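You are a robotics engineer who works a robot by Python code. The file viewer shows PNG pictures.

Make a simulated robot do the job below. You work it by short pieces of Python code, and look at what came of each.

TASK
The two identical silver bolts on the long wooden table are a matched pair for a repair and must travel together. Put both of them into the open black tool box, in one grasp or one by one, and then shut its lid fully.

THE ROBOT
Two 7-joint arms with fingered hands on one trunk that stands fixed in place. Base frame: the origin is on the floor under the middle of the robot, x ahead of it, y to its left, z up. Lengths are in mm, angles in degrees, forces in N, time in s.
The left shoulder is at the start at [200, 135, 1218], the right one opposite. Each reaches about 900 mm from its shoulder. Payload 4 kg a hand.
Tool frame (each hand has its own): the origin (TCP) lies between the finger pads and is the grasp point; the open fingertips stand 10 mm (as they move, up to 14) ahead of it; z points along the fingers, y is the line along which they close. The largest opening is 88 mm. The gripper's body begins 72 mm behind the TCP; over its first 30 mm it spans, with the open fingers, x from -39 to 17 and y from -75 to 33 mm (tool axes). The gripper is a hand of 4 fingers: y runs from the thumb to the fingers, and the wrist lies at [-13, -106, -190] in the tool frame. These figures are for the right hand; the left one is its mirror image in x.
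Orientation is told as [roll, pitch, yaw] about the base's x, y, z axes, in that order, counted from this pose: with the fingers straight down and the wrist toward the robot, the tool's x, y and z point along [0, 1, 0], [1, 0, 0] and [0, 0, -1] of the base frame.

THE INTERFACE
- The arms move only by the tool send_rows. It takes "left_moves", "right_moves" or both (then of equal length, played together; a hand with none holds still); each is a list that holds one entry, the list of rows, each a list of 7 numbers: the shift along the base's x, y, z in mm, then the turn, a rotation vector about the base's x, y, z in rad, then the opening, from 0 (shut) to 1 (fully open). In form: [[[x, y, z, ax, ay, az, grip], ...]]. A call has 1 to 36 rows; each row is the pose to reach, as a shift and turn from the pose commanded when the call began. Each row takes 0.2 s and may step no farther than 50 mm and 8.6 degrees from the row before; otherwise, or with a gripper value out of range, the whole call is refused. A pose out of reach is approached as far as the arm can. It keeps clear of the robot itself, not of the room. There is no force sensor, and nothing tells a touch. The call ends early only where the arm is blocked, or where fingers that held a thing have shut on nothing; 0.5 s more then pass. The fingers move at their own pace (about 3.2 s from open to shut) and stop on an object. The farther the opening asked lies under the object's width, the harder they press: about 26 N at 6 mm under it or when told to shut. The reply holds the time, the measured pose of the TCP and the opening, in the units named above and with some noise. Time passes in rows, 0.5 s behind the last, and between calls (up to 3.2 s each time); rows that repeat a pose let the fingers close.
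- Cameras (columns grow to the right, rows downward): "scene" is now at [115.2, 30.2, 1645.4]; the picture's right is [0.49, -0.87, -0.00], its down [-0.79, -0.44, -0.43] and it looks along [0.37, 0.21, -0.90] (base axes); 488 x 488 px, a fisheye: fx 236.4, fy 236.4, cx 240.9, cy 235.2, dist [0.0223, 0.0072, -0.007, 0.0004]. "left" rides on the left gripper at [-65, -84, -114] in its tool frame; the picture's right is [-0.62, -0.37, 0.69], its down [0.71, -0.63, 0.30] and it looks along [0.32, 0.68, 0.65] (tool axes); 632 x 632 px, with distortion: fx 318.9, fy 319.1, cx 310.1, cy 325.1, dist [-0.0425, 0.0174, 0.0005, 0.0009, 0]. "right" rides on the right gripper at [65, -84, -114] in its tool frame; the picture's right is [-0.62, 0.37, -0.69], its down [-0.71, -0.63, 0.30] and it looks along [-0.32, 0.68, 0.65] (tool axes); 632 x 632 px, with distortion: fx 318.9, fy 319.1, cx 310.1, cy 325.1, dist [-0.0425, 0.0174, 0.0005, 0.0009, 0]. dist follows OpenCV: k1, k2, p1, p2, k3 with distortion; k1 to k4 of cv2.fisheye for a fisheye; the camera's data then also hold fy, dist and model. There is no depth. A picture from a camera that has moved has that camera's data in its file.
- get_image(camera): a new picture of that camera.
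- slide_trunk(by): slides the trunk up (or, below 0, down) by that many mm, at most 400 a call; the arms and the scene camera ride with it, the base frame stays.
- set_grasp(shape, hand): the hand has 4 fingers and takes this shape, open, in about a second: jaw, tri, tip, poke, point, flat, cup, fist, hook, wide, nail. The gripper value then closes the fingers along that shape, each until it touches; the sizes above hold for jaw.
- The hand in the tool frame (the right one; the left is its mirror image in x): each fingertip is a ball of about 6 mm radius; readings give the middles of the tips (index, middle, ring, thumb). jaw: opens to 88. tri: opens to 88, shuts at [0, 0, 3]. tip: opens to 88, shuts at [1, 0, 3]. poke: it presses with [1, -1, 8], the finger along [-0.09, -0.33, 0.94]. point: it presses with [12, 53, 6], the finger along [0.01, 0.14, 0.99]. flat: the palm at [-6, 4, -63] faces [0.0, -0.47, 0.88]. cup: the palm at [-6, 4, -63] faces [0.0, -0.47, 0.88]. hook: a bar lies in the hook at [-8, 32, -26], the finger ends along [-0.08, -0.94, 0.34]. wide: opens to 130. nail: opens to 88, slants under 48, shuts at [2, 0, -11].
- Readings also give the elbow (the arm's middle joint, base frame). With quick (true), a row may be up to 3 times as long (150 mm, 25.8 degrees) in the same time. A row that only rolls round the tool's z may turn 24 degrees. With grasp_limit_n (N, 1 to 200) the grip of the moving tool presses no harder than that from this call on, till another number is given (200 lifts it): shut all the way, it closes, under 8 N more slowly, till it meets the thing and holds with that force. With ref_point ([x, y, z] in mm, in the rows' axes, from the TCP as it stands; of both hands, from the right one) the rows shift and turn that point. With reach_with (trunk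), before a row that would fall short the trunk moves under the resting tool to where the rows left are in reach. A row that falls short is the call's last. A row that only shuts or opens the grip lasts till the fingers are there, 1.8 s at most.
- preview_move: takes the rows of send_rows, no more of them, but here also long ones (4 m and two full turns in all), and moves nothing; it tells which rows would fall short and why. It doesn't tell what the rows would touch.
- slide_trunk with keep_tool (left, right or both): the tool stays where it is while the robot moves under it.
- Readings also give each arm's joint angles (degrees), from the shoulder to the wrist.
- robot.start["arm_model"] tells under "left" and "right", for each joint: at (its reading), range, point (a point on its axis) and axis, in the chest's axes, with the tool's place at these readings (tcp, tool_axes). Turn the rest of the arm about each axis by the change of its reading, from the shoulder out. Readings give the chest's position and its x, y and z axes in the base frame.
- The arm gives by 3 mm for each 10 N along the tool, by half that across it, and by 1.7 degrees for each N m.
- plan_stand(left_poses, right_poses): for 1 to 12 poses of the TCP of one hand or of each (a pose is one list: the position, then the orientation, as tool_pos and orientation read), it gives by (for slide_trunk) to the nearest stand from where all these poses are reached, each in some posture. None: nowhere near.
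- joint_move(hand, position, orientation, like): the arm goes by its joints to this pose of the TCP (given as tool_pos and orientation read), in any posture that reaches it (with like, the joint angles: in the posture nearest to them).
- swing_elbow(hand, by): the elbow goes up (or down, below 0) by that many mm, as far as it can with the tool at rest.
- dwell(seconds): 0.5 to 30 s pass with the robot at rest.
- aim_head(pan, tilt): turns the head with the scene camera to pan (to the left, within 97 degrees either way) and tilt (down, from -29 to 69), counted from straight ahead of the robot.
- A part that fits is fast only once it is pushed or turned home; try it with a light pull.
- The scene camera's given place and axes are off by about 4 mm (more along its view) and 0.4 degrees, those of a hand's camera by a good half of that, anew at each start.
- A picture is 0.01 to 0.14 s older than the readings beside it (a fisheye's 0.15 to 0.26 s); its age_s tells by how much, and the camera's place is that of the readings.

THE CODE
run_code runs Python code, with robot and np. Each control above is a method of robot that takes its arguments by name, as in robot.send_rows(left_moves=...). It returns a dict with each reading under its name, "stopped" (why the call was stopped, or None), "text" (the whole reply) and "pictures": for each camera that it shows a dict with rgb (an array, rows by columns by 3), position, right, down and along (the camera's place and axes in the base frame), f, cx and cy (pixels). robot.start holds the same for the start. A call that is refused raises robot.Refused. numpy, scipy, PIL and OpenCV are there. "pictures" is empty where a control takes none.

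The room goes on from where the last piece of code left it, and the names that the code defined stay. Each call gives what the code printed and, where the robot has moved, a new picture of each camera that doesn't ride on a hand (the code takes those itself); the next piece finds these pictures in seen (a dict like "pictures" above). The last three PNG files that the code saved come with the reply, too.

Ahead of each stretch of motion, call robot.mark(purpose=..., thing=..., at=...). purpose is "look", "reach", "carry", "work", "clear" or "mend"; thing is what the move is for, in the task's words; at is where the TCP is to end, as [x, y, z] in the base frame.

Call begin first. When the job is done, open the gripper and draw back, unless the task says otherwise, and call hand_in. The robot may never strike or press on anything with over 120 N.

Request:
begin()

```text
The code runs in /workdir/runs/start0.
time: 0.0
left_tool_pos: [432.0, 297.4, 1314.6]
left_orientation: [0.0, -0.1, 0.0]
left_opening: 87.7
left_shape: jaw
left_fingertips: [[-4.6, 49.1, 1.7], [9.6, 50.2, 3.2], [23.1, 49.8, -0.4], [0.1, -50.9, 1.3]]
left_joint angles: [1.3, -29.8, -34.0, 129.7, 6.6, 44.9, -39.6]
left_elbow: [44.3, 152.7, 1546.5]
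right_tool_pos: [522.5, -105.9, 1322.2]
right_orientation: [0.0, 0.0, 0.0]
right_opening: 87.4
right_shape: jaw
right_fingertips: [[4.9, 48.6, 2.1], [-8.3, 50.4, 2.9], [-22.2, 50.0, -0.4], [-0.3, -49.3, 0.3]]
right_joint angles: [5.7, -22.4, 7.1, 128.2, 2.7, 37.1, 0.1]
right_elbow: [96.4, -117.0, 1563.3]
trunk travel left (down, up): [-673.0, 97.0]
chest position: [202.5, 0.4, 1216.9]
chest axes: [[1.0, 0.0, -0.0008], [0.0, 1.0, -0.0001], [0.0008, 0.0001, 1.0]]
head pan, tilt: [29.1, 64.6]
at 0 s; pictures: scene
```

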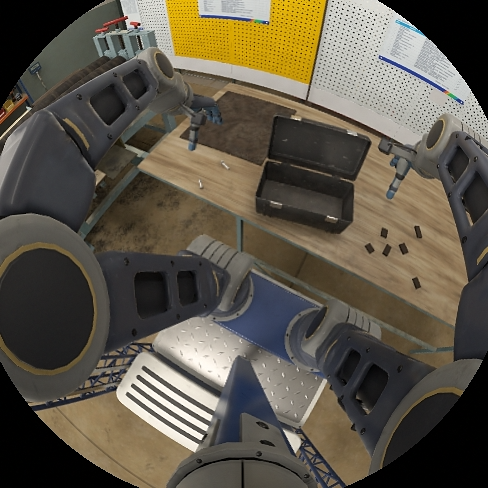

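```python
from PIL import Image
import cv2, json
def save(p,name,scale=1,crop=None):
    im=Image.fromarray(p['rgb'])
    if crop: im=im.crop(crop)
    if scale!=1: im=im.resize((int(im.width*scale),int(im.height*scale)),Image.LANCZOS)
    im.save(name)
print(robot.start.keys())
print(robot.start['arm_model'])
P={}
for c in ['scene','left','right']:
    r=robot.get_image(camera=c)
    P[c]=r['pictures'][c]
    print({k:v for k,v in P[c].items() if k!='rgb'})
save(P['scene'],'s.png',4,(130,60,450,310))
save(P['left'],'l.png',1.5);save(P['right'],'r.png',1.5)
print([m for m in dir(robot) if not m.startswith('_')])
```

```text
dict_keys(['stopped', 'text', 'time', 'left_tool_pos', 'left_orientation', 'left_opening', 'left_shape', 'left_fingertips', 'left_joint angles', 'left_elbow', 'right_tool_pos', 'right_orientation', 'right_opening', 'right_shape', 'right_fingertips', 'right_joint angles', 'right_elbow', 'trunk travel left (down, up)', 'chest position', 'chest axes', 'head pan, tilt', 'pictures', 'arm_model'])
{'left': {'at': [1.29, -29.79, -34.05, 129.73, 6.62, 44.91, -39.6], 'range': [[-124.0, 124.0], [-84.0, 118.0], [-147.0, 147.0], [2.0, 147.0], [-164.0, 164.0], [-115.0, 115.0], [-172.0, 172.0]], 'point': [[-0.8, 134.9, -149.5], [-0.9, 134.8, 0.5], [-54.7, 133.6, 94.2], [-154.1, 152.1, 328.3], [-63.5, 211.4, 338.5], [123.6, 309.2, 286.9], [165.8, 309.2, 231.1]], 'axis': [[-0.0008, -0.0001, 1.0], [-0.0224, 0.9997, 0.0001], [0.4974, 0.0113, -0.8674], [-0.5041, 0.8175, -0.2785], [-0.8609, -0.4501, 0.2373], [-0.5087, 0.7706, -0.384], [-0.6025, -0.0001, 0.7981]], 'slides': [False, False, False, False, False, False, False], 'tcp': [229.7, 296.7, 97.2], 'tool_axes': [[0.0, 1.0, 0.0001], [1.0, 0.0, 0.0009], [0.0009, 0.0001, -1.0]]}, 'right': {'at': [5.7, -22.41, 7.06, 128.21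, 2.74, 37.07, 0.09], 'range': [[-124.0, 124.0], [-84.0, 118.0], [-147.0, 147.0], [2.0, 147.0], [-164.0, 164.0], [-115.0, 115.0], [-172.0, 172.0]], 'point': [[-0.8, -135.1, -149.6], [-0.9, -135.2, 0.4], [-42.0, -131.1, 100.3], [-103.7, -120.4, 347.5], [4.8, -118.5, 355.1], [213.8, -118.3, 295.6], [256.0, -118.3, 239.7]], 'axis': [[0.0008, 0.0001, -1.0], [0.0994, 0.995, 0.0002], [-0.3801, 0.0378, 0.9242], [-0.0143, 0.9988, -0.0467], [0.9618, 0.001, -0.2737], [-0.0013, 1.0, -0.0008], [0.6025, 0.0001, -0.7981]], 'slides': [False, False, False, False, False, False, False], 'tcp': [319.9, -105.6, 105.9], 'tool_axes': [[0.0, 1.0, 0.0002], [1.0, 0.0, 0.0008], [0.0008, 0.0002, -1.0]]}}
{'position': array([ 115.2,   30.2, 1645.4]), 'right': array([ 4.865e-01, -8.737e-01, -3.000e-04]), 'down': array([-0.7898, -0.4397, -0.4276]), 'along': array([ 0.3735,  0.2082, -0.904 ]), 'f': 236.4, 'cx': 240.9, 'cy': 235.2, 'fy': 236.4, 'dist': array([ 0.0223,  0.0072, -0.007 ,  0.0004]), 'model': 'fisheye', 'age_s': 0.245}
{'position': array([ 347.7,  232. , 1427.8]), 'right': array([-0.3677, -0.6197, -0.6934]), 'down': array([-0.6308,  0.714 , -0.3037]), 'along': array([ 0.6833,  0.3257, -0.6535]), 'f': 318.9, 'cx': 310.1, 'cy': 325.1, 'fy': 319.1, 'dist': array([-0.0425,  0.0174,  0.0005,  0.0009,  0.    ]), 'model': 'radial', 'age_s': 0.021}
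{'position': array([ 438.5,  -41.3, 1436.1]), 'right': array([ 0.3677, -0.6201,  0.693 ]), 'down': array([-0.6307, -0.7139, -0.3041]), 'along': array([ 0.6834, -0.3251, -0.6536]), 'f': 318.9, 'cx': 310.1, 'cy': 325.1, 'fy': 319.1, 'dist': array([-0.0425,  0.0174,  0.0005,  0.0009,  0.    ]), 'model': 'radial', 'age_s': 0.023}
['Refused', 'start']
at 0 s; pictures: s.png, l.png, r.png
```

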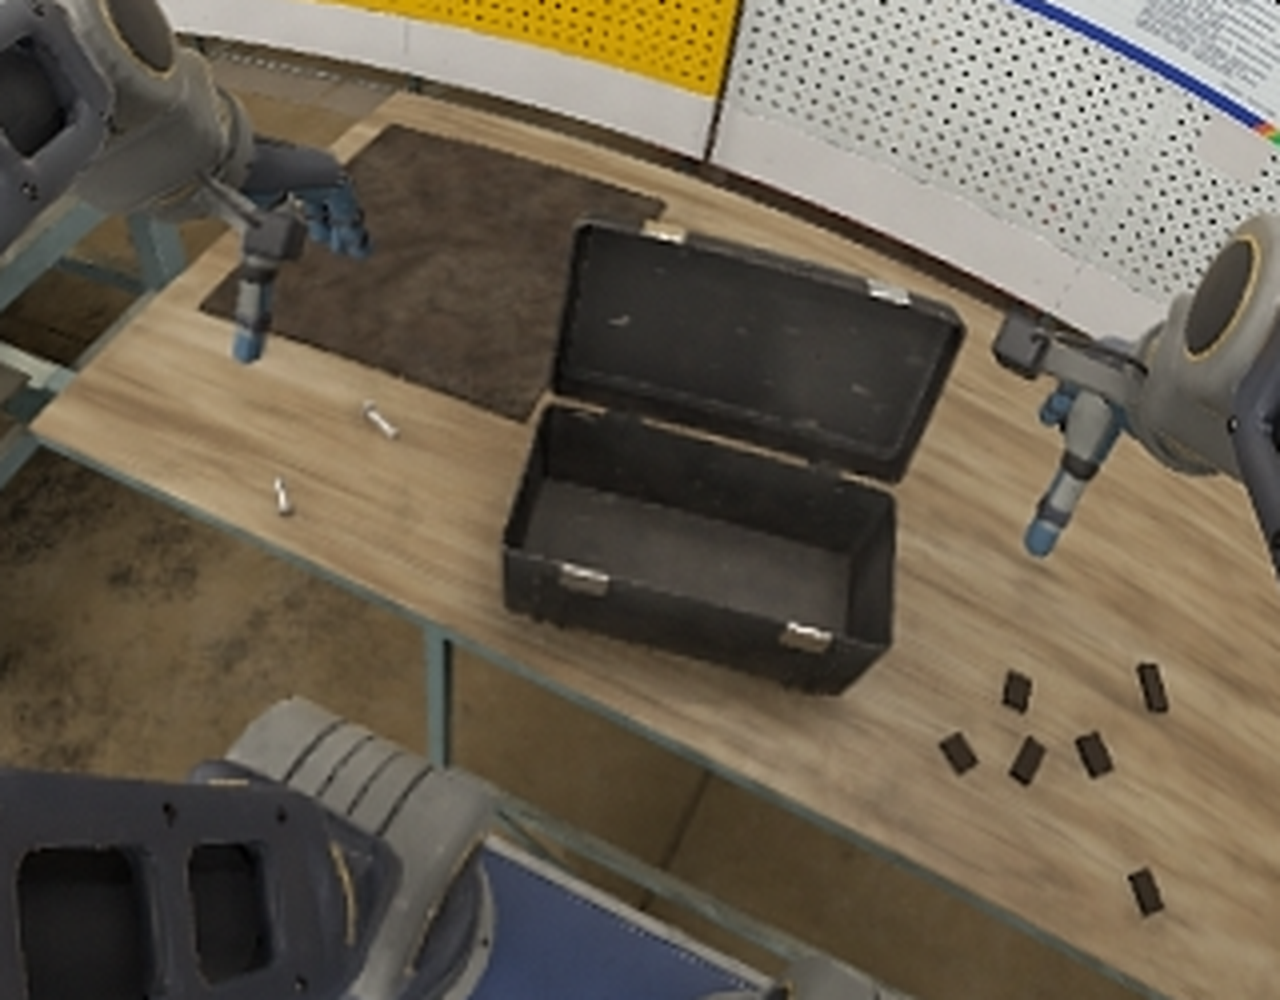

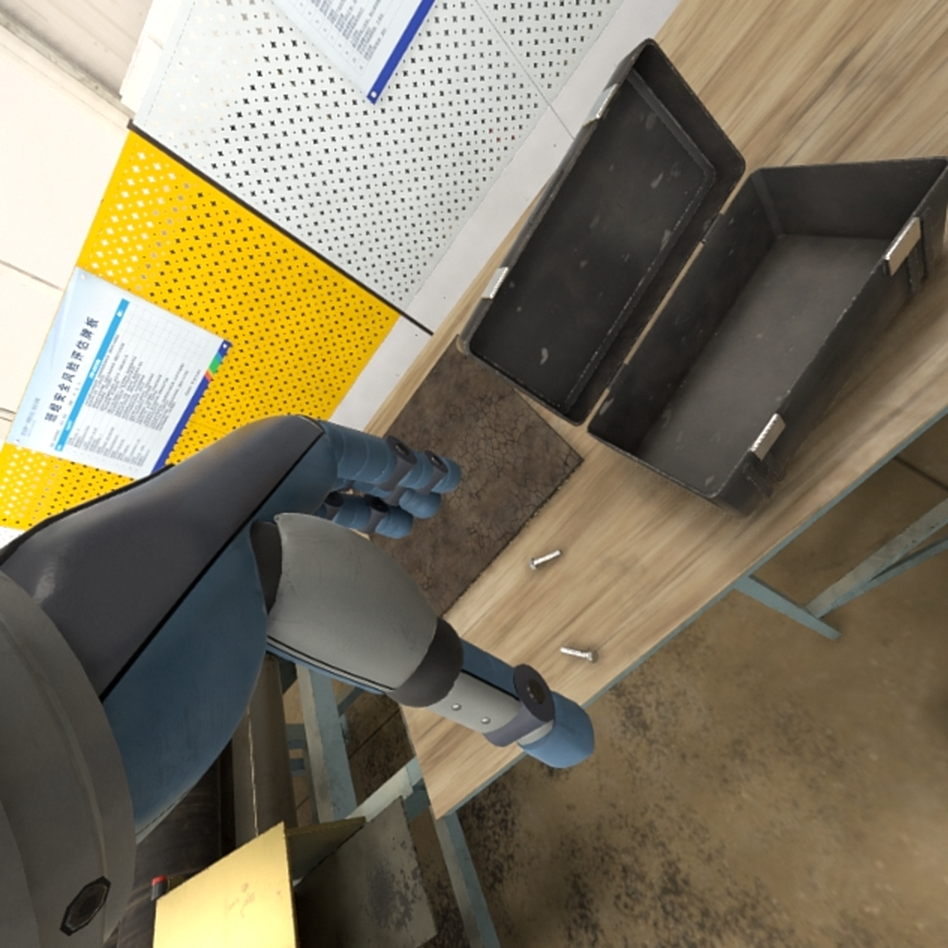

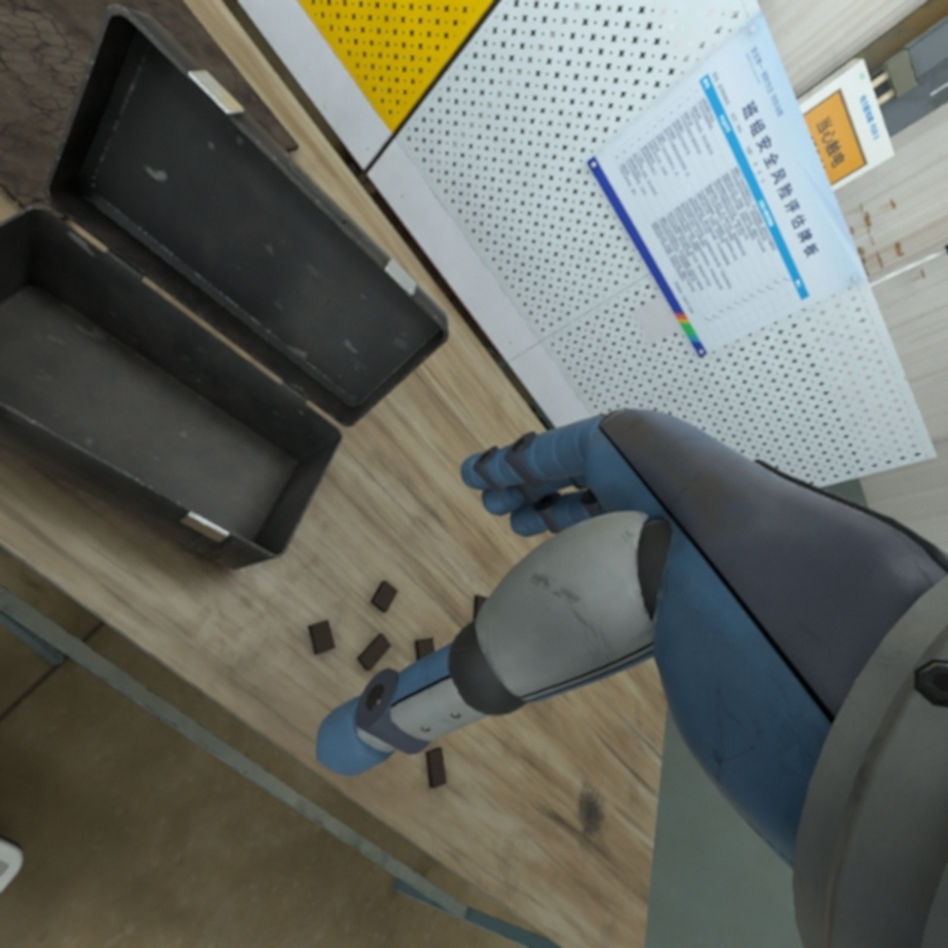

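```python
def ray(p,u,v):
    K=np.array([[p['f'],0,p['cx']],[0,p['fy'],p['cy']],[0,0,1.]])
    pt=np.array([[[u,v]]],float)
    if p['model']=='fisheye': n=cv2.fisheye.undistortPoints(pt,K,np.array(p['dist']))[0,0]
    else: n=cv2.undistortPoints(pt,K,np.array(p['dist']))[0,0]
    d=n[0]*p['right']+n[1]*p['down']+p['along']
    return np.array(p['position'],float),d/np.linalg.norm(d)
def proj(p,X):
    X=np.atleast_2d(np.array(X,float))-p['position']
    c=np.stack([X@p['right'],X@p['down'],X@p['along']],1)
    K=np.array([[p['f'],0,p['cx']],[0,p['fy'],p['cy']],[0,0,1.]])
    if p['model']=='fisheye': return cv2.fisheye.projectPoints(c[None],np.zeros(3),np.zeros(3),K,np.array(p['dist']))[0].reshape(-1,2)
    return cv2.projectPoints(c,np.zeros(3),np.zeros(3),K,np.array(p['dist']))[0].reshape(-1,2)
def tri(*obs):
    A=np.zeros((3,3));b=np.zeros(3);R=[]
    for p,u,v in obs:
        o,d=ray(p,u,v);M=np.eye(3)-np.outer(d,d);A+=M;b+=M@o;R.append((o,M))
    X=np.linalg.solve(A,b)
    return X.round(1),[round(float(np.linalg.norm(M@(X-o))),1) for o,M in R]
def onz(p,u,v,z):
    o,d=ray(p,u,v);return (o+d*(z-o[2])/d[2]).round(1)
def zoom(p,name,box,s,grid=10,gain=1):
    from PIL import ImageDraw
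    a=p['rgb']
    if gain!=1: a=(255*(a/255.)**(1/gain)).astype(np.uint8)
    im=Image.fromarray(a).crop(box); im=im.resize((im.width*s,im.height*s),Image.BICUBIC)
    d=ImageDraw.Draw(im)
    for x in range((box[0]//grid+1)*grid,box[2],grid):
        X=(x-box[0]+.5)*s; d.line([X,0,X,8],fill=(255,255,0)); d.text((X+2,8),str(x),fill=(255,255,0))
    for y in range((box[1]//grid+1)*grid,box[3],grid):
        Y=(y-box[1]+.5)*s; d.line([0,Y,8,Y],fill=(255,255,0)); d.text((10,Y-5),str(y),fill=(255,255,0))
    im.save(name)
S=lambda x,y:(P['scene'],130+x/4-.5,60+y/4-.5)
L=lambda x,y:(P['left'],x/1.5-.5,y/1.5-.5)
Rr=lambda x,y:(P['right'],x/1.5-.5,y/1.5-.5)
print('boltA',tri(S(380,420),L(545,560)))
print('boltB',tri(S(283,497),L(578,654)))
print('rim back-left',tri(S(548,403),L(590,428),Rr(40,208)))
print('rim back-right',tri(S(895,490),L(755,170),Rr(340,433)))
print('rim front-left',tri(S(505,545),L(715,500)))
print('rim front-right',tri(S(889,648),Rr(277,556)))
print('lid top-left',tri(S(578,226),L(463,345),Rr(112,5)))
print('lid top-right',tri(S(962,320),L(650,40),Rr(447,330)))
print('lid latch L',tri(S(665,233),L(494,282),Rr(216,92)))
print('lid latch R',tri(S(888,294),L(603,102),Rr(400,277)))
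print('base latch L',tri(S(585,578),L(767,436)))
print('base latch R',tri(S(808,635),L(903,245),Rr(207,526)))
print('mat corner',tri(S(524,423),L(583,459)))
print('block',tri(S(958,753),Rr(321,637)),tri(S(1017,691),Rr(384,596)),tri(S(1145,892),Rr(435,767)))
print('table corner',tri(S(32,428),L(437,818)))
zoom(P['left'],'l.png',(330,350,420,455),10)
zoom(P['scene'],'s.png',(185,150,245,200),16)
```

```text
boltA (array([804.3, 514.3, 727.8]), [2.9, 2.9])
boltB (array([624.9, 541.1, 754. ]), [3.9, 3.9])
rim back-left (array([785.3, 280. , 905.2]), [3.5, 1.0, 2.5])
rim back-right (array([880. , -95.7, 901.2]), [2.8, 0.9, 2.3])
rim front-left (array([602.3, 239.1, 885.6]), [3.8, 3.8])
rim front-right (array([ 688. , -143.5,  893.2]), [1.9, 1.9])
lid top-left (array([ 837.3,  292.6, 1108.5]), [8.7, 7.3, 1.3])
lid top-right (array([ 936.2,  -78.5, 1103.6]), [2.1, 1.6, 3.6])
lid latch L (array([ 868.9,  216.9, 1110.6]), [7.4, 4.7, 2.7])
lid latch R (array([ 9.1650e+02, -7.0000e-01,  1.1112e+03]), [5.6, 2.6, 3.0])
base latch L (array([618. , 154.5, 874. ]), [0.3, 0.3])
base latch R (array([662.8, -64.3, 887.1]), [1.6, 0.8, 1.3])
mat corner (array([885. , 343.1, 740.3]), [2.0, 2.0])
block (array([ 698.1, -290.4,  769. ]), [0.3, 0.3]) (array([ 824.7, -348. ,  756.4]), [0.1, 0.1]) (array([ 656.4, -575.3,  768.3]), [1.6, 1.6])
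table corner (array([543.1, 868.9, 813.1]), [5.7, 5.7])
at 0 s; pictures: l.png, s.png
```

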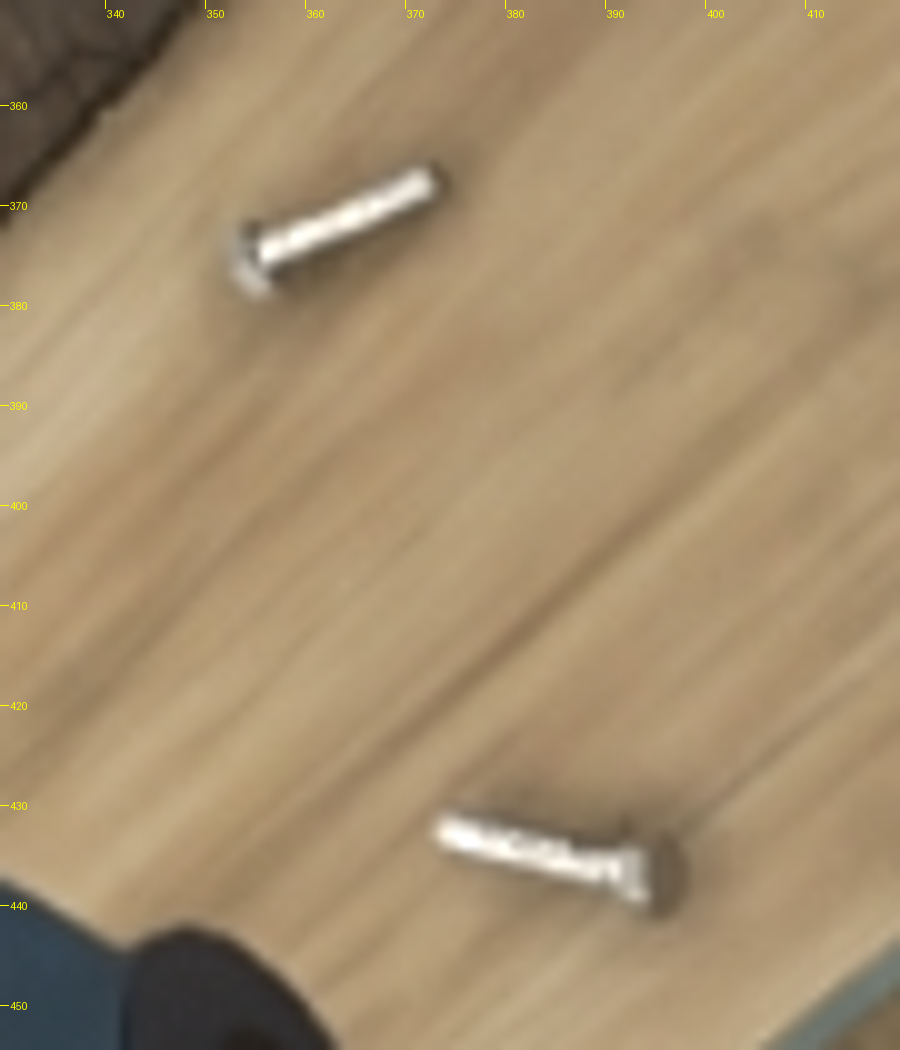

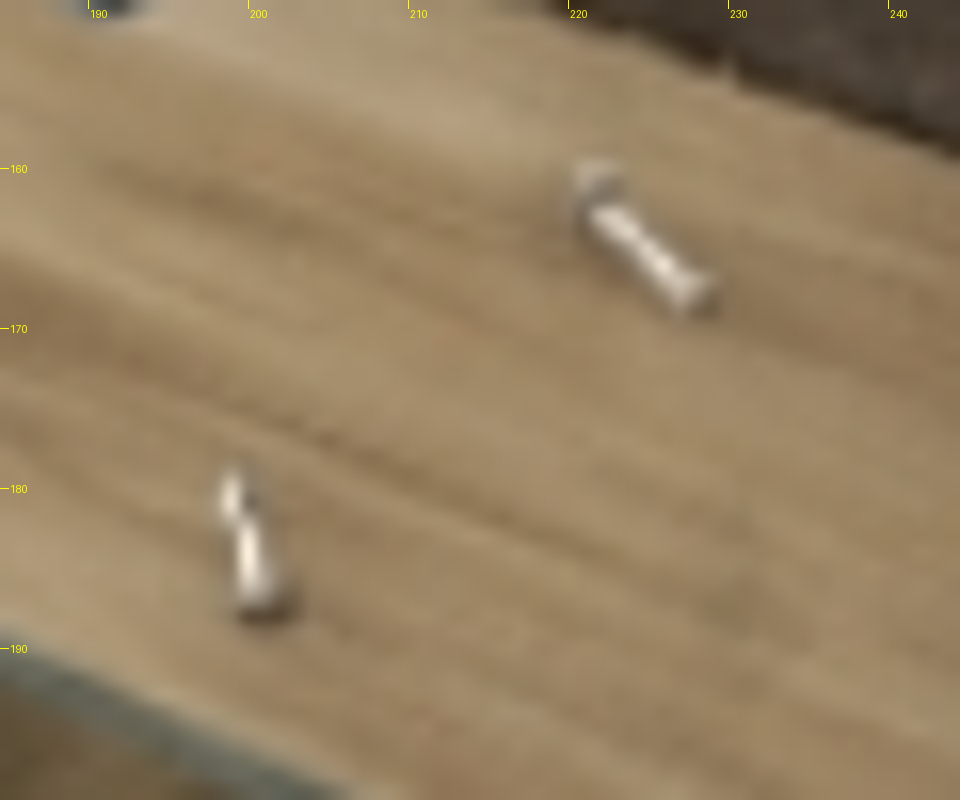

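```python
for z in (745,765):
    print(z,'A head',onz(P['left'],353,376,z),'tip',onz(P['left'],373.5,367.5,z),'B head',onz(P['left'],396.5,437.5,z),'tip',onz(P['left'],373,432,z))
    print('  scene A',onz(P['scene'],221,160.5,z),onz(P['scene'],228.5,168.3,z),'B',onz(P['scene'],201,187.5,z),onz(P['scene'],199,179,z))
zoom(P['left'],'l.png',(290,10,632,370),3,20,1.6)
zoom(P['right'],'r.png',(0,0,320,400),3,20,1.6)
zoom(P['scene'],'s.png',(245,105,385,245),7,10,1.6)
```

```text
745 A head [805.3 537.8 745. ] tip [779.5 476.  745. ] B head [605.9 526.6 745. ] tip [652.  570.9 745. ]
  scene A [809.6 534.5 745. ] [781.2 472.4 745. ] B [614.6 526.4 745. ] [653.5 565.1 745. ]
765 A head [791.9 528.9 765. ] tip [766.8 468.9 765. ] B head [598.4 517.9 765. ] tip [643.1 561.  765. ]
  scene A [794.1 523.3 765. ] [766.4 462.6 765. ] B [603.5 515.4 765. ] [641.5 553.2 765. ]
at 0 s; pictures: l.png, r.png, s.png
```

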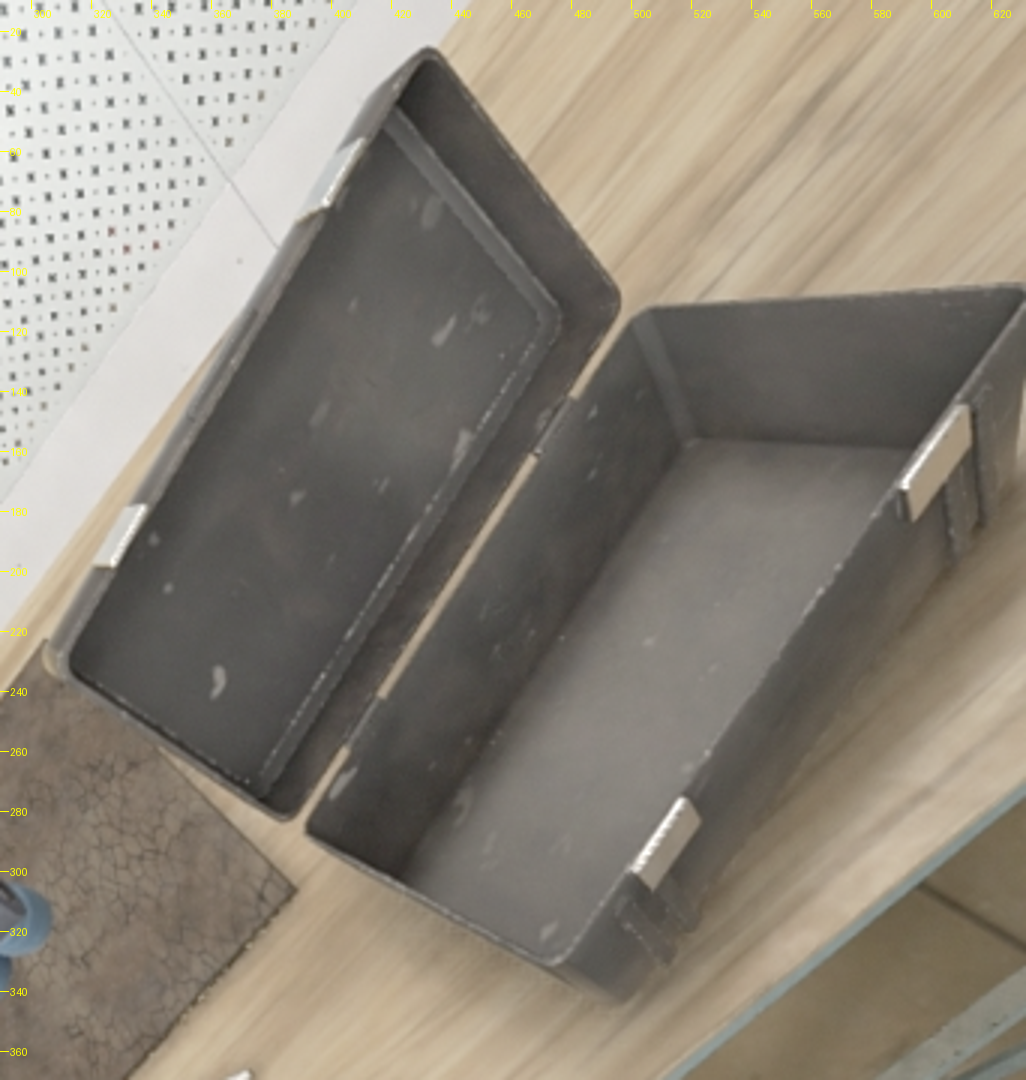

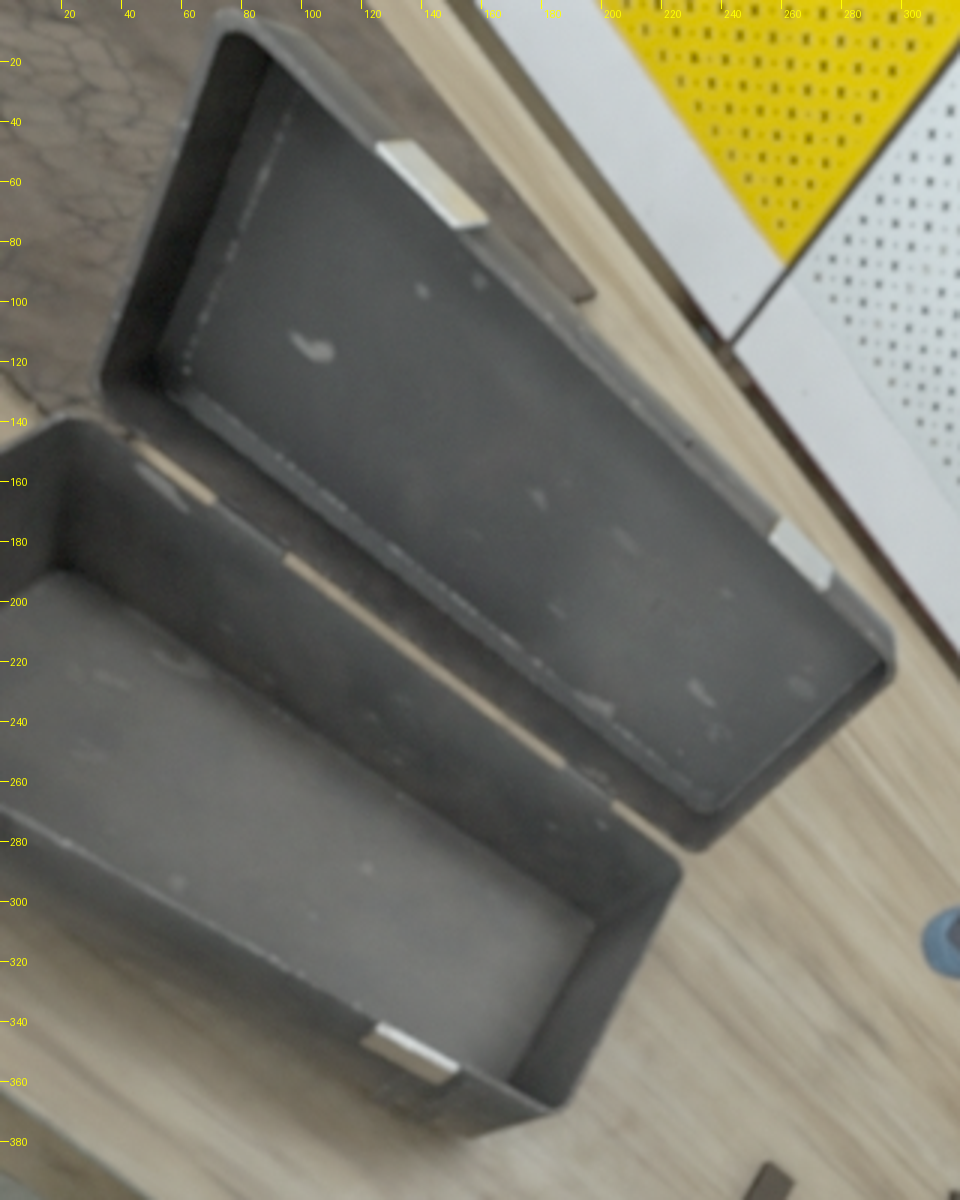

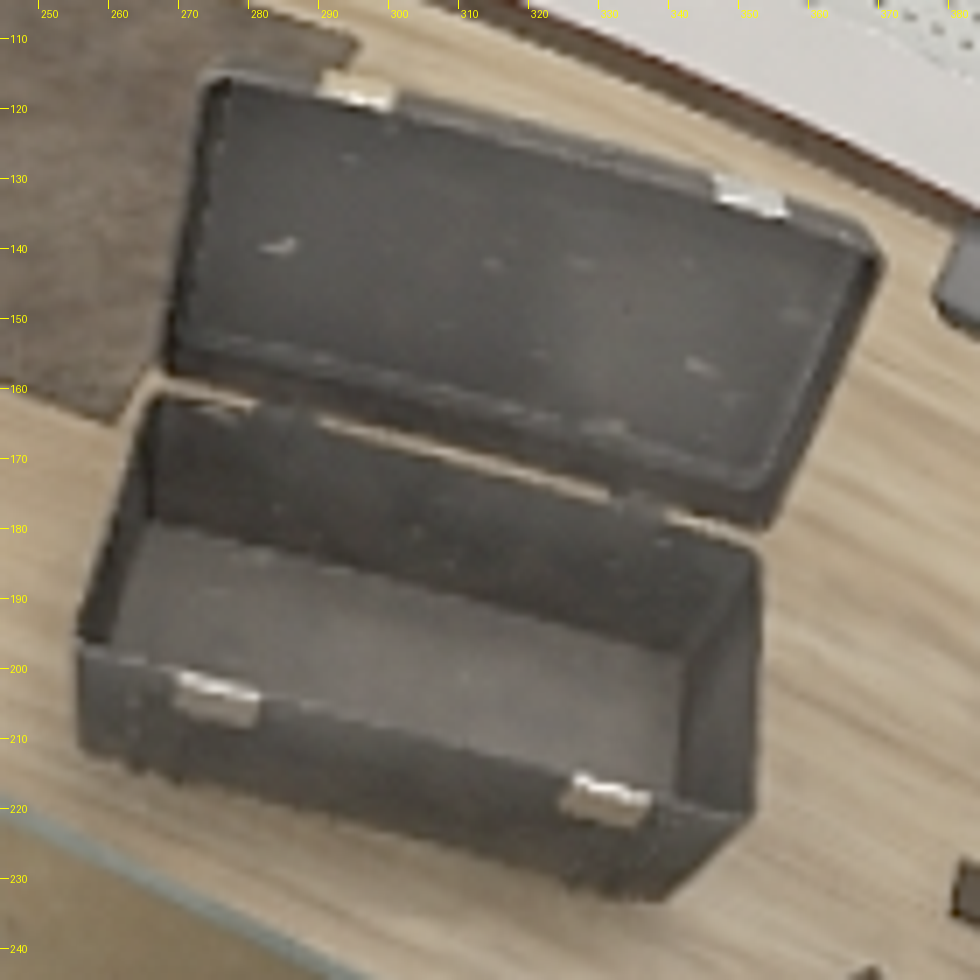

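```python
L=lambda x,y:(P['left'],290+x/3-.5,10+y/3-.5)
Rr=lambda x,y:(P['right'],x/3-.5,y/3-.5)
S=lambda x,y:(P['scene'],245+x/7-.5,105+y/7-.5)
F={'lid spot':((218,681),(313,347)),'lid spot2':((444,332),(700,692)),'floor spot':((649,641),(367,868)),'h1':((346,748),(214,500)),'h2':((383,697),(286,557)),'h3':((531,457),(563,766)),'h4':((574,398),(613,803)),
'floor BR':((692,440),(592,922)),'bl R1':((961,407),(457,1068)),'bl R2':((902,487),(378,1026)),'ll1':((113,566),(377,147)),'ll2':((146,507),(455,228)),'ll3':((329,206),(770,537)),'ll4':((364,140),(820,590)),
'rimBL':((307,826),(68,415)),'rimBR':((640,310),(681,872)),'rimFR':((1022,288),(560,1110)),'lidTR':((430,47),(893,668)),'lidTL':((68,668),(233,27)),'lidBL':((287,820),(100,392)),'lidBR':((621,298),(698,853))}
G={}
for k,(a,b) in F.items():
    G[k],e=tri(L(*a),Rr(*b)); print(k,G[k],e,((proj(P['scene'],G[k])[0]+.5-[245,105])*7).round())
np.set_printoptions(suppress=True,precision=2)
```

```text
lid spot [878.8 248.6 973.9] [0.2, 0.2] [274. 234.]
lid spot2 [942.4 -15.5 965.2] [0.1, 0.1] [699. 355.]
floor spot [778.1  40.6 782.2] [0.6, 0.6] [462. 668.]
h1 [812.1 226.5 902.7] [0.2, 0.2] [249. 393.]
h2 [819.7 185.7 902.3] [0.5, 0.5] [314. 412.]
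h3 [871.6   6.6 894. ] [1.5, 1.5] [603. 486.]
h4 [872.2 -32.7 902.3] [0.3, 0.3] [664. 504.]
floor BR [868.2 -87.1 789.4] [0.7, 0.7] [679. 649.]
bl R1 [667.7 -84.1 898.8] [0.7, 0.7] [649. 793.]
bl R2 [655.3 -39.9 902.7] [1.3, 1.3] [573. 771.]
ll1 [ 854.9  235.6 1112.9] [0.1, 0.1] [313.  78.]
ll2 [ 863.4  198.8 1112.9] [0.9, 0.9] [382.  93.]
ll3 [ 907.4   16.3 1111.4] [0.6, 0.6] [717. 185.]
ll4 [ 916.9  -20.4 1111.1] [1.0, 1.0] [782. 204.]
rimBL [779.9 280.8 912.6] [1.7, 1.7] [148. 382.]
rimBR [880.5 -96.6 898.6] [2.2, 2.2] [757. 544.]
rimFR [ 690.8 -142.   899. ] [1.8, 1.8] [751. 807.]
lidTR [ 937.6  -80.4 1102.3] [0.2, 0.2] [880. 243.]
lidTL [ 847.9  297.3 1099. ] [0.1, 0.1] [201.  67.]
lidBL [802.8 288.7 909.3] [0.8, 0.8] [152. 358.]
lidBR [893.2 -95.2 908.6] [0.5, 0.5] [765. 519.]
at 0 s; pictures: none, as the robot has not moved
```

```python
from scipy.spatial.transform import Rotation as Ro, Slerp
poses=[[781,503,755,0,0,-23],[781,503,860,0,0,-23],[617,536,755,0,0,-46],[617,536,860,0,0,-46],[730,120,790,0,0,-40],[730,120,980,0,0,-40]]
r=robot.plan_stand(left_poses=poses); print(r['text'])
r=robot.plan_stand(left_poses=poses+[[900,120,1090,0,-20,13.5],[640,50,910,0,0,13.5]]); print(r['text'])
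r=robot.plan_stand(left_poses=[[811,523,745,0,0,-23]]); print(r['text'])
```

```text
by: -200.0
by: -200.0
by: None
at 0 s; pictures: scene
```

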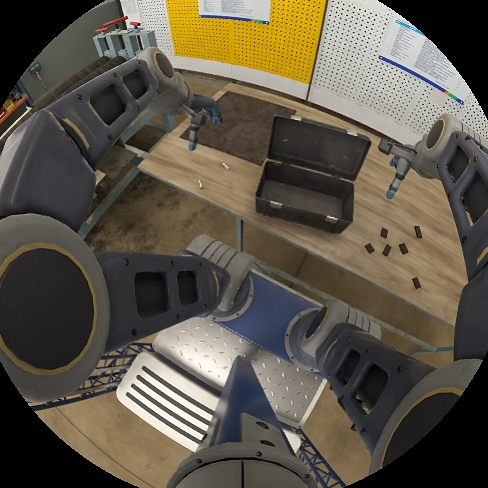

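```python
R0=np.array([[0,1,0],[1,0,0],[0,0,-1.]]).T
def Rm(o): return Ro.from_euler('xyz',o,degrees=True)
def brief(r,h='left'):
    print('t',r['time'],'stopped',r['stopped'],'|',r[h+'_tool_pos'],r[h+'_orientation'],'open',r[h+'_opening'],'tips',r[h+'_fingertips'],'q',r[h+'_joint angles'],'elbow',r[h+'_elbow'],'chest',r['chest position'])
robot.mark(purpose='reach',thing='the nearer silver bolt',at=[617,536,860])
r=robot.slide_trunk(by=-210); brief(r)
r=robot.set_grasp(shape='nail',hand='left'); brief(r)
last=r
P1={c:robot.get_image(camera=c)['pictures'][c] for c in ['scene','left','right']}
save(P1['left'],'l.png',1.5);save(P1['right'],'r.png',1.5)
```

```text
t 3.1 stopped None | [430.6, 295.2, 1105.5] [0.0, 0.0, 0.0] open 87.7 tips [[-4.6, 49.1, 1.7], [9.6, 50.2, 3.2], [23.1, 49.8, -0.4], [0.1, -50.9, 1.3]] q [1.2, -29.9, -34.0, 129.7, 6.4, 45.0, -39.3] elbow [47.8, 153.9, 1335.2] chest [200.0, -0.4, 1007.0]
t 4.0 stopped None | [430.5, 295.1, 1105.1] [0.0, 0.0, 0.0] open 85.8 tips [[1.0, 48.1, 1.3], [7.7, -3.4, -35.0], [20.7, -7.1, -41.6], [0.1, -50.9, 1.3]] q [1.2, -29.9, -34.0, 129.7, 6.5, 45.0, -39.4] elbow [47.8, 153.9, 1335.2] chest [200.0, -0.4, 1007.0]
at 4 s; pictures: scene, l.png, r.png
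```

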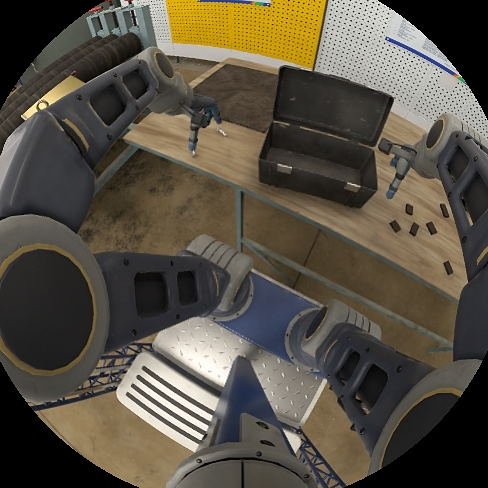

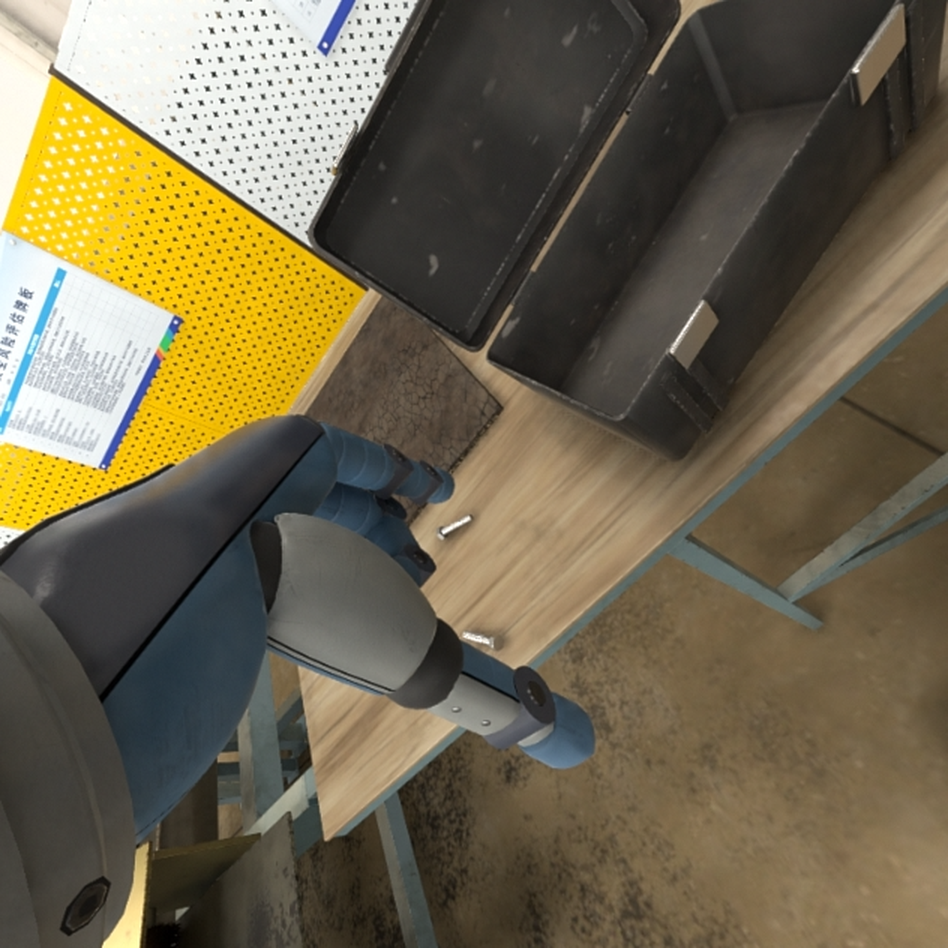

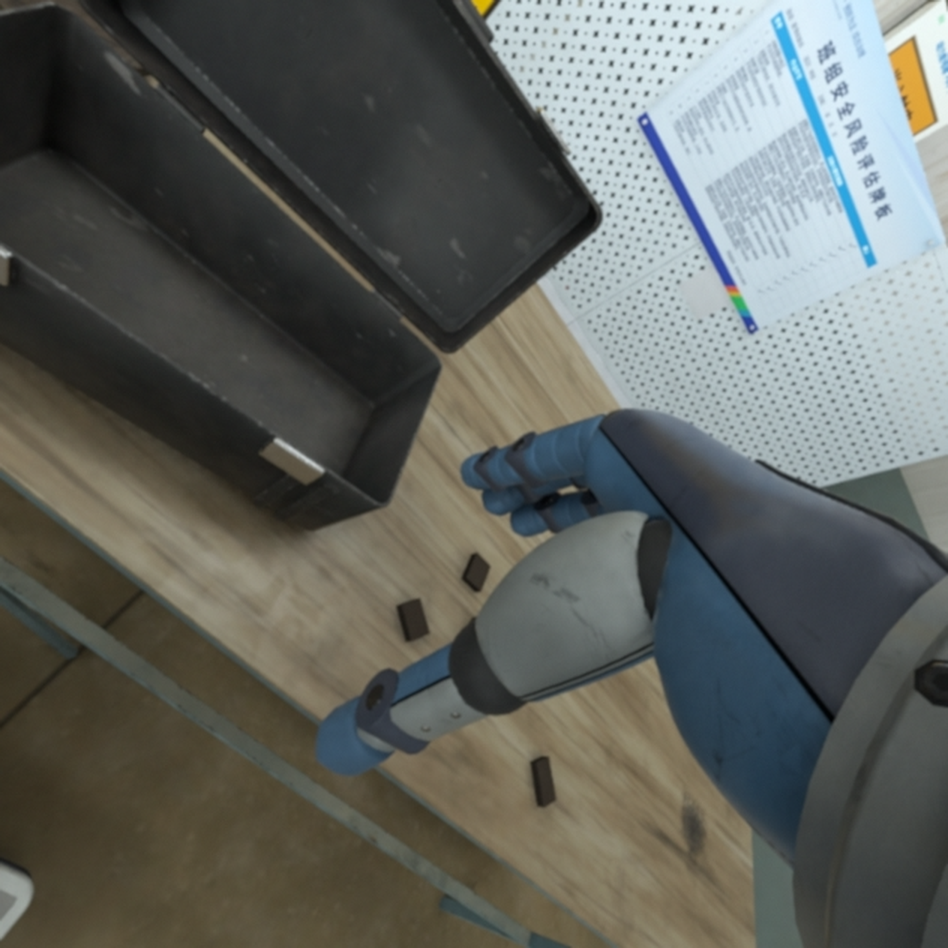

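```python
def ortho(p,x0,x1,y0,y1,z,res=1.):
    xs=np.arange(x1,x0,-res);ys=np.arange(y1,y0,-res)
    X,Y=np.meshgrid(xs,ys,indexing='ij')
    uv=proj(p,np.stack([X.ravel(),Y.ravel(),np.full(X.size,z)],1)).astype(np.float32)
    return cv2.remap(p['rgb'],uv[:,0].reshape(X.shape),uv[:,1].reshape(X.shape),cv2.INTER_CUBIC)
def hp(a,s1=1.5,s2=8):
    g=a.astype(np.float32).mean(2);return cv2.GaussianBlur(g,(0,0),s1)-cv2.GaussianBlur(g,(0,0),s2)
def sweep(p,q,box,zs,res=1.):
    out=[]
    for z in zs:
        a=hp(ortho(p,*box,z,res));b=hp(ortho(q,*box,z,res));out.append(np.corrcoef(a.ravel(),b.ravel())[0,1])
    i=int(np.argmax(out));return zs[i],round(out[i],3)
zs=np.arange(730,800,1.)
print(sweep(P['left'],P1['left'],(600,830,330,480),zs))
print(sweep(P['left'],P1['left'],(740,830,440,550),zs))
print(sweep(P['right'],P1['right'],(600,850,-350,-200),zs))
print(sweep(P['scene'],P1['scene'],(600,850,-500,-200),zs,2))
print(sweep(P['scene'],P1['scene'],(600,850,330,500),zs,2))
```

```text
(np.float64(784.0), np.float64(0.851))
(np.float64(787.0), np.float64(0.827))
(np.float64(781.0), np.float64(0.751))
(np.float64(777.0), np.float64(0.94))
(np.float64(780.0), np.float64(0.953))
at 4 s; pictures: none, as the robot has not moved
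```

```python
z=789
print('A head',onz(P['left'],353,376,z),'tip',onz(P['left'],373.5,367.5,z),'B head',onz(P['left'],396.5,437.5,z),'tip',onz(P['left'],373,432,z))
from scipy.interpolate import PchipInterpolator
cur={'left':[np.array(last['left_tool_pos']),Rm([0,0,0]),1.0],'right':[np.array(last['right_tool_pos']),Rm([0,0,0]),1.0]}
def mkrows(h,poses):
    p0,r0,_=cur[h]
    return [[*map(float,p-p0),*map(float,(r*r0.inv()).as_rotvec()),float(np.clip(g,0,1))] for p,r,g in poses]
def path(h,wps,step=40,astep=7,n=None):
    # wps: list of (pos, rpy or Rotation, grip); smooth eased path through them
    W=[tuple(cur[h])]+[(np.array(p,float),o if isinstance(o,Ro) else Rm(o),g) for p,o,g in wps]
    d=[max(np.linalg.norm(b[0]-a[0])/step,np.degrees((b[1]*a[1].inv()).magnitude())/astep,.05) for a,b in zip(W,W[1:])]
    s=np.r_[0,np.cumsum(d)]
    fp=PchipInterpolator(s,[w[0] for w in W]);fr=Slerp(s,Ro.concatenate([w[1] for w in W]))
    N=n or int(np.ceil(s[-1]+1.5))
    k=np.arange(N)+.5; v=np.minimum(1,np.minimum((k+.3)/2,(N-k+.2)/2.2)); t=np.minimum(np.cumsum(v)/v.sum()*s[-1],s[-1])
    return [(fp(x),fr(x),np.interp(x,s,[w[2] for w in W])) for x in t]
def preview(h,poses,**kw):
    r=robot.preview_move(**{h+'_moves':[mkrows(h,poses)]},**kw);print(len(poses),r['text'])
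def run(h,poses,**kw):
    global last
    r=robot.send_rows(**{h+'_moves':[mkrows(h,poses)]},**kw);last=r
    if r['stopped']:
        cur[h]=[np.array(r[h+'_tool_pos']),Rm(r[h+'_orientation']),poses[-1][2]];print(r['text'])
    else: cur[h]=list(poses[-1])
    brief(r,h);return r
def pic(c): return robot.get_image(camera=c)['pictures'][c]
pp=path('left',[([606,524,880],[0,0,-46],24/88)])
preview('left',pp)
```

```text
A head [775.8 518.1 789. ] tip [751.6 460.3 789. ] B head [589.3 507.6 789. ] tip [632.4 549.1 789. ]
11 every row is in reach
left fingertips at the last pose, as now bent (base frame): [[640.0, 491.0, 877.0], [610.0, 533.0, 914.0], [616.0, 545.0, 921.0], [571.0, 562.0, 878.0]]
at 4 s; pictures: scene
```

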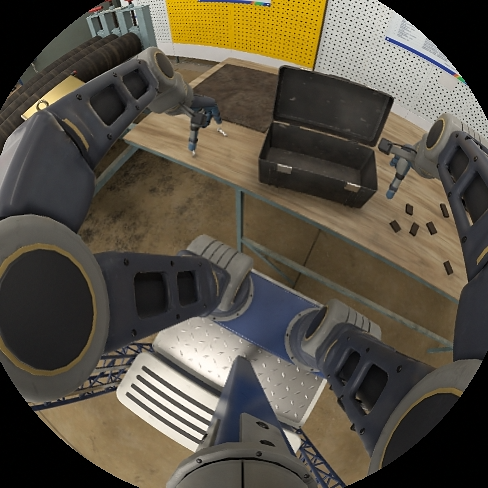

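```python
robot.mark(purpose='reach',thing='the nearer silver bolt',at=[606,524,845])
r=run('left',path('left',[([606,524,845],[0,0,-46],24/88)],step=36))
P2=pic('left');save(P2,'l.png',1.5)
```

```text
t 8.0 stopped None | [607.6, 526.9, 843.1] [-0.2, 0.2, -45.8] open 24.5 tips [[-1.7, 18.4, -11.5], [7.1, -2.3, -39.6], [21.1, -5.9, -47.5], [-1.0, -19.0, -10.8]] q [-98.7, -64.1, -127.3, 74.7, -10.6, 58.8, -89.6] elbow [276.6, 460.2, 1144.7] chest [200.3, -0.0, 1007.5]
at 8 s; pictures: scene, l.png
```

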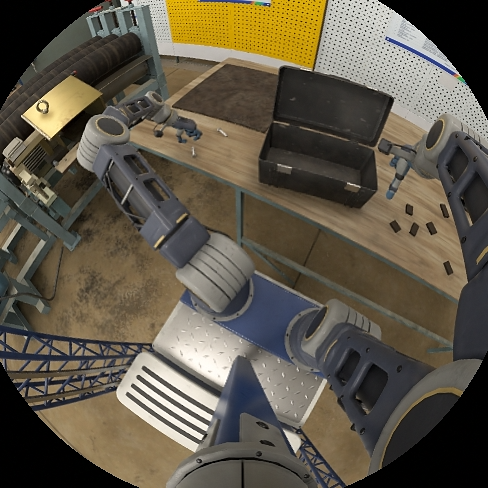

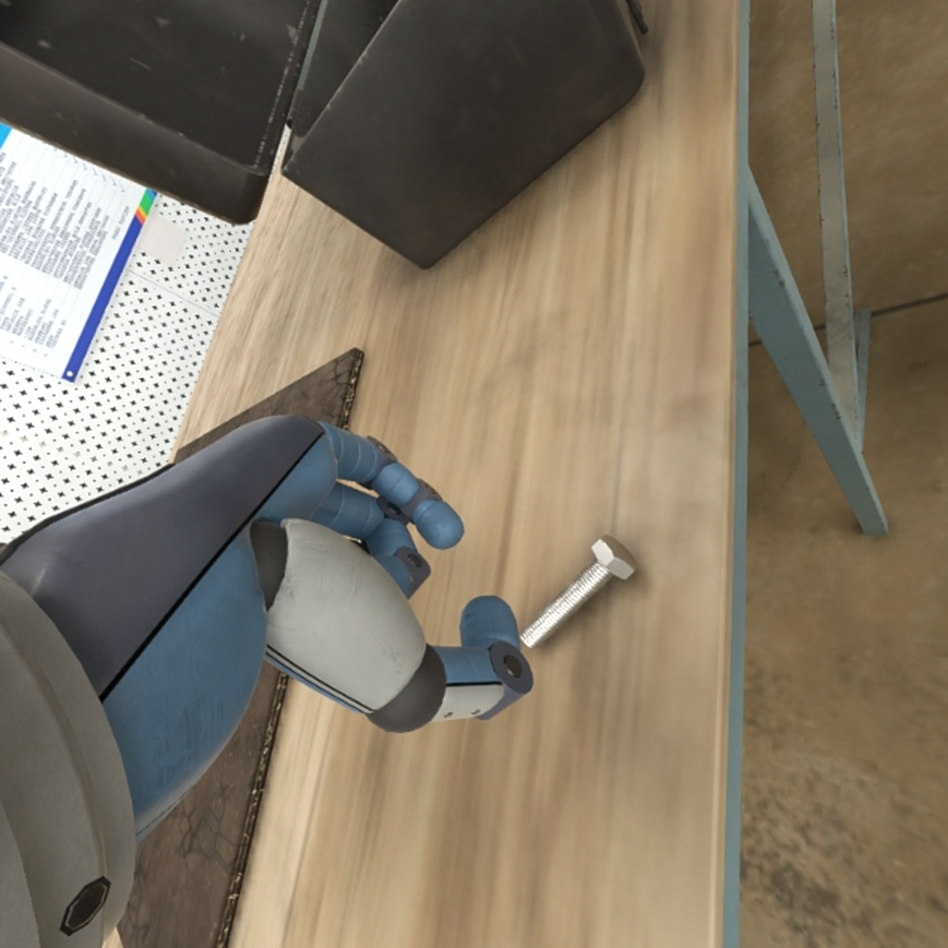

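```python
print(sweep(P2,P1['left'],(570,700,380,480),zs))
print(sweep(P2,P['left'],(570,700,380,480),zs))
print(sweep(P2,P['left'],(570,640,470,560),zs))
r=robot.get_image(camera='left');brief(r);P2=r['pictures']['left'];print(P2['position'])
zoom(P2,'l.png',(335,345,435,445),9)
zoom(P1['left'],'l1.png',(280,335,345,440),9)
```

```text
(np.float64(783.0), np.float64(0.844))
(np.float64(784.0), np.float64(0.879))
(np.float64(795.0), np.float64(0.828))
Traceback (most recent call last):
  File "code10", line 5, in <module>
    r=robot.get_image(camera='left');brief(r);P2=r['pictures']['left'];print(P2['position'])
                                     ~~~~~^^^
  File "code6", line 5, in brief
    print('t',r['time'],'stopped',r['stopped'],'|',r[h+'_tool_pos'],r[h+'_orientation'],'open',r[h+'_opening'],'tips',r[h+'_fingertips'],'q',r[h+'_joint angles'],'elbow',r[h+'_elbow'],'chest',r['chest position'])
              ~^^^^^^^^
KeyError: 'time'
at 8 s; pictures: none, as the robot has not moved
```

```python
print(r['text']);print(P2['position'],r['pictures']['left']['position'])
P2=r['pictures']['left']
zoom(P2,'l.png',(335,345,435,445),9)
zoom(P1['left'],'l1.png',(280,335,345,440),9)
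Image.fromarray(np.hstack([ortho(p,565,665,480,580,790,.2) for p in (P['left'],P1['left'],P2)])).save('o.png')
```

```text
taken
[503.2 541.  957. ] [503.2 541.  957. ]
at 8 s; pictures: l.png, l1.png, o.png
```

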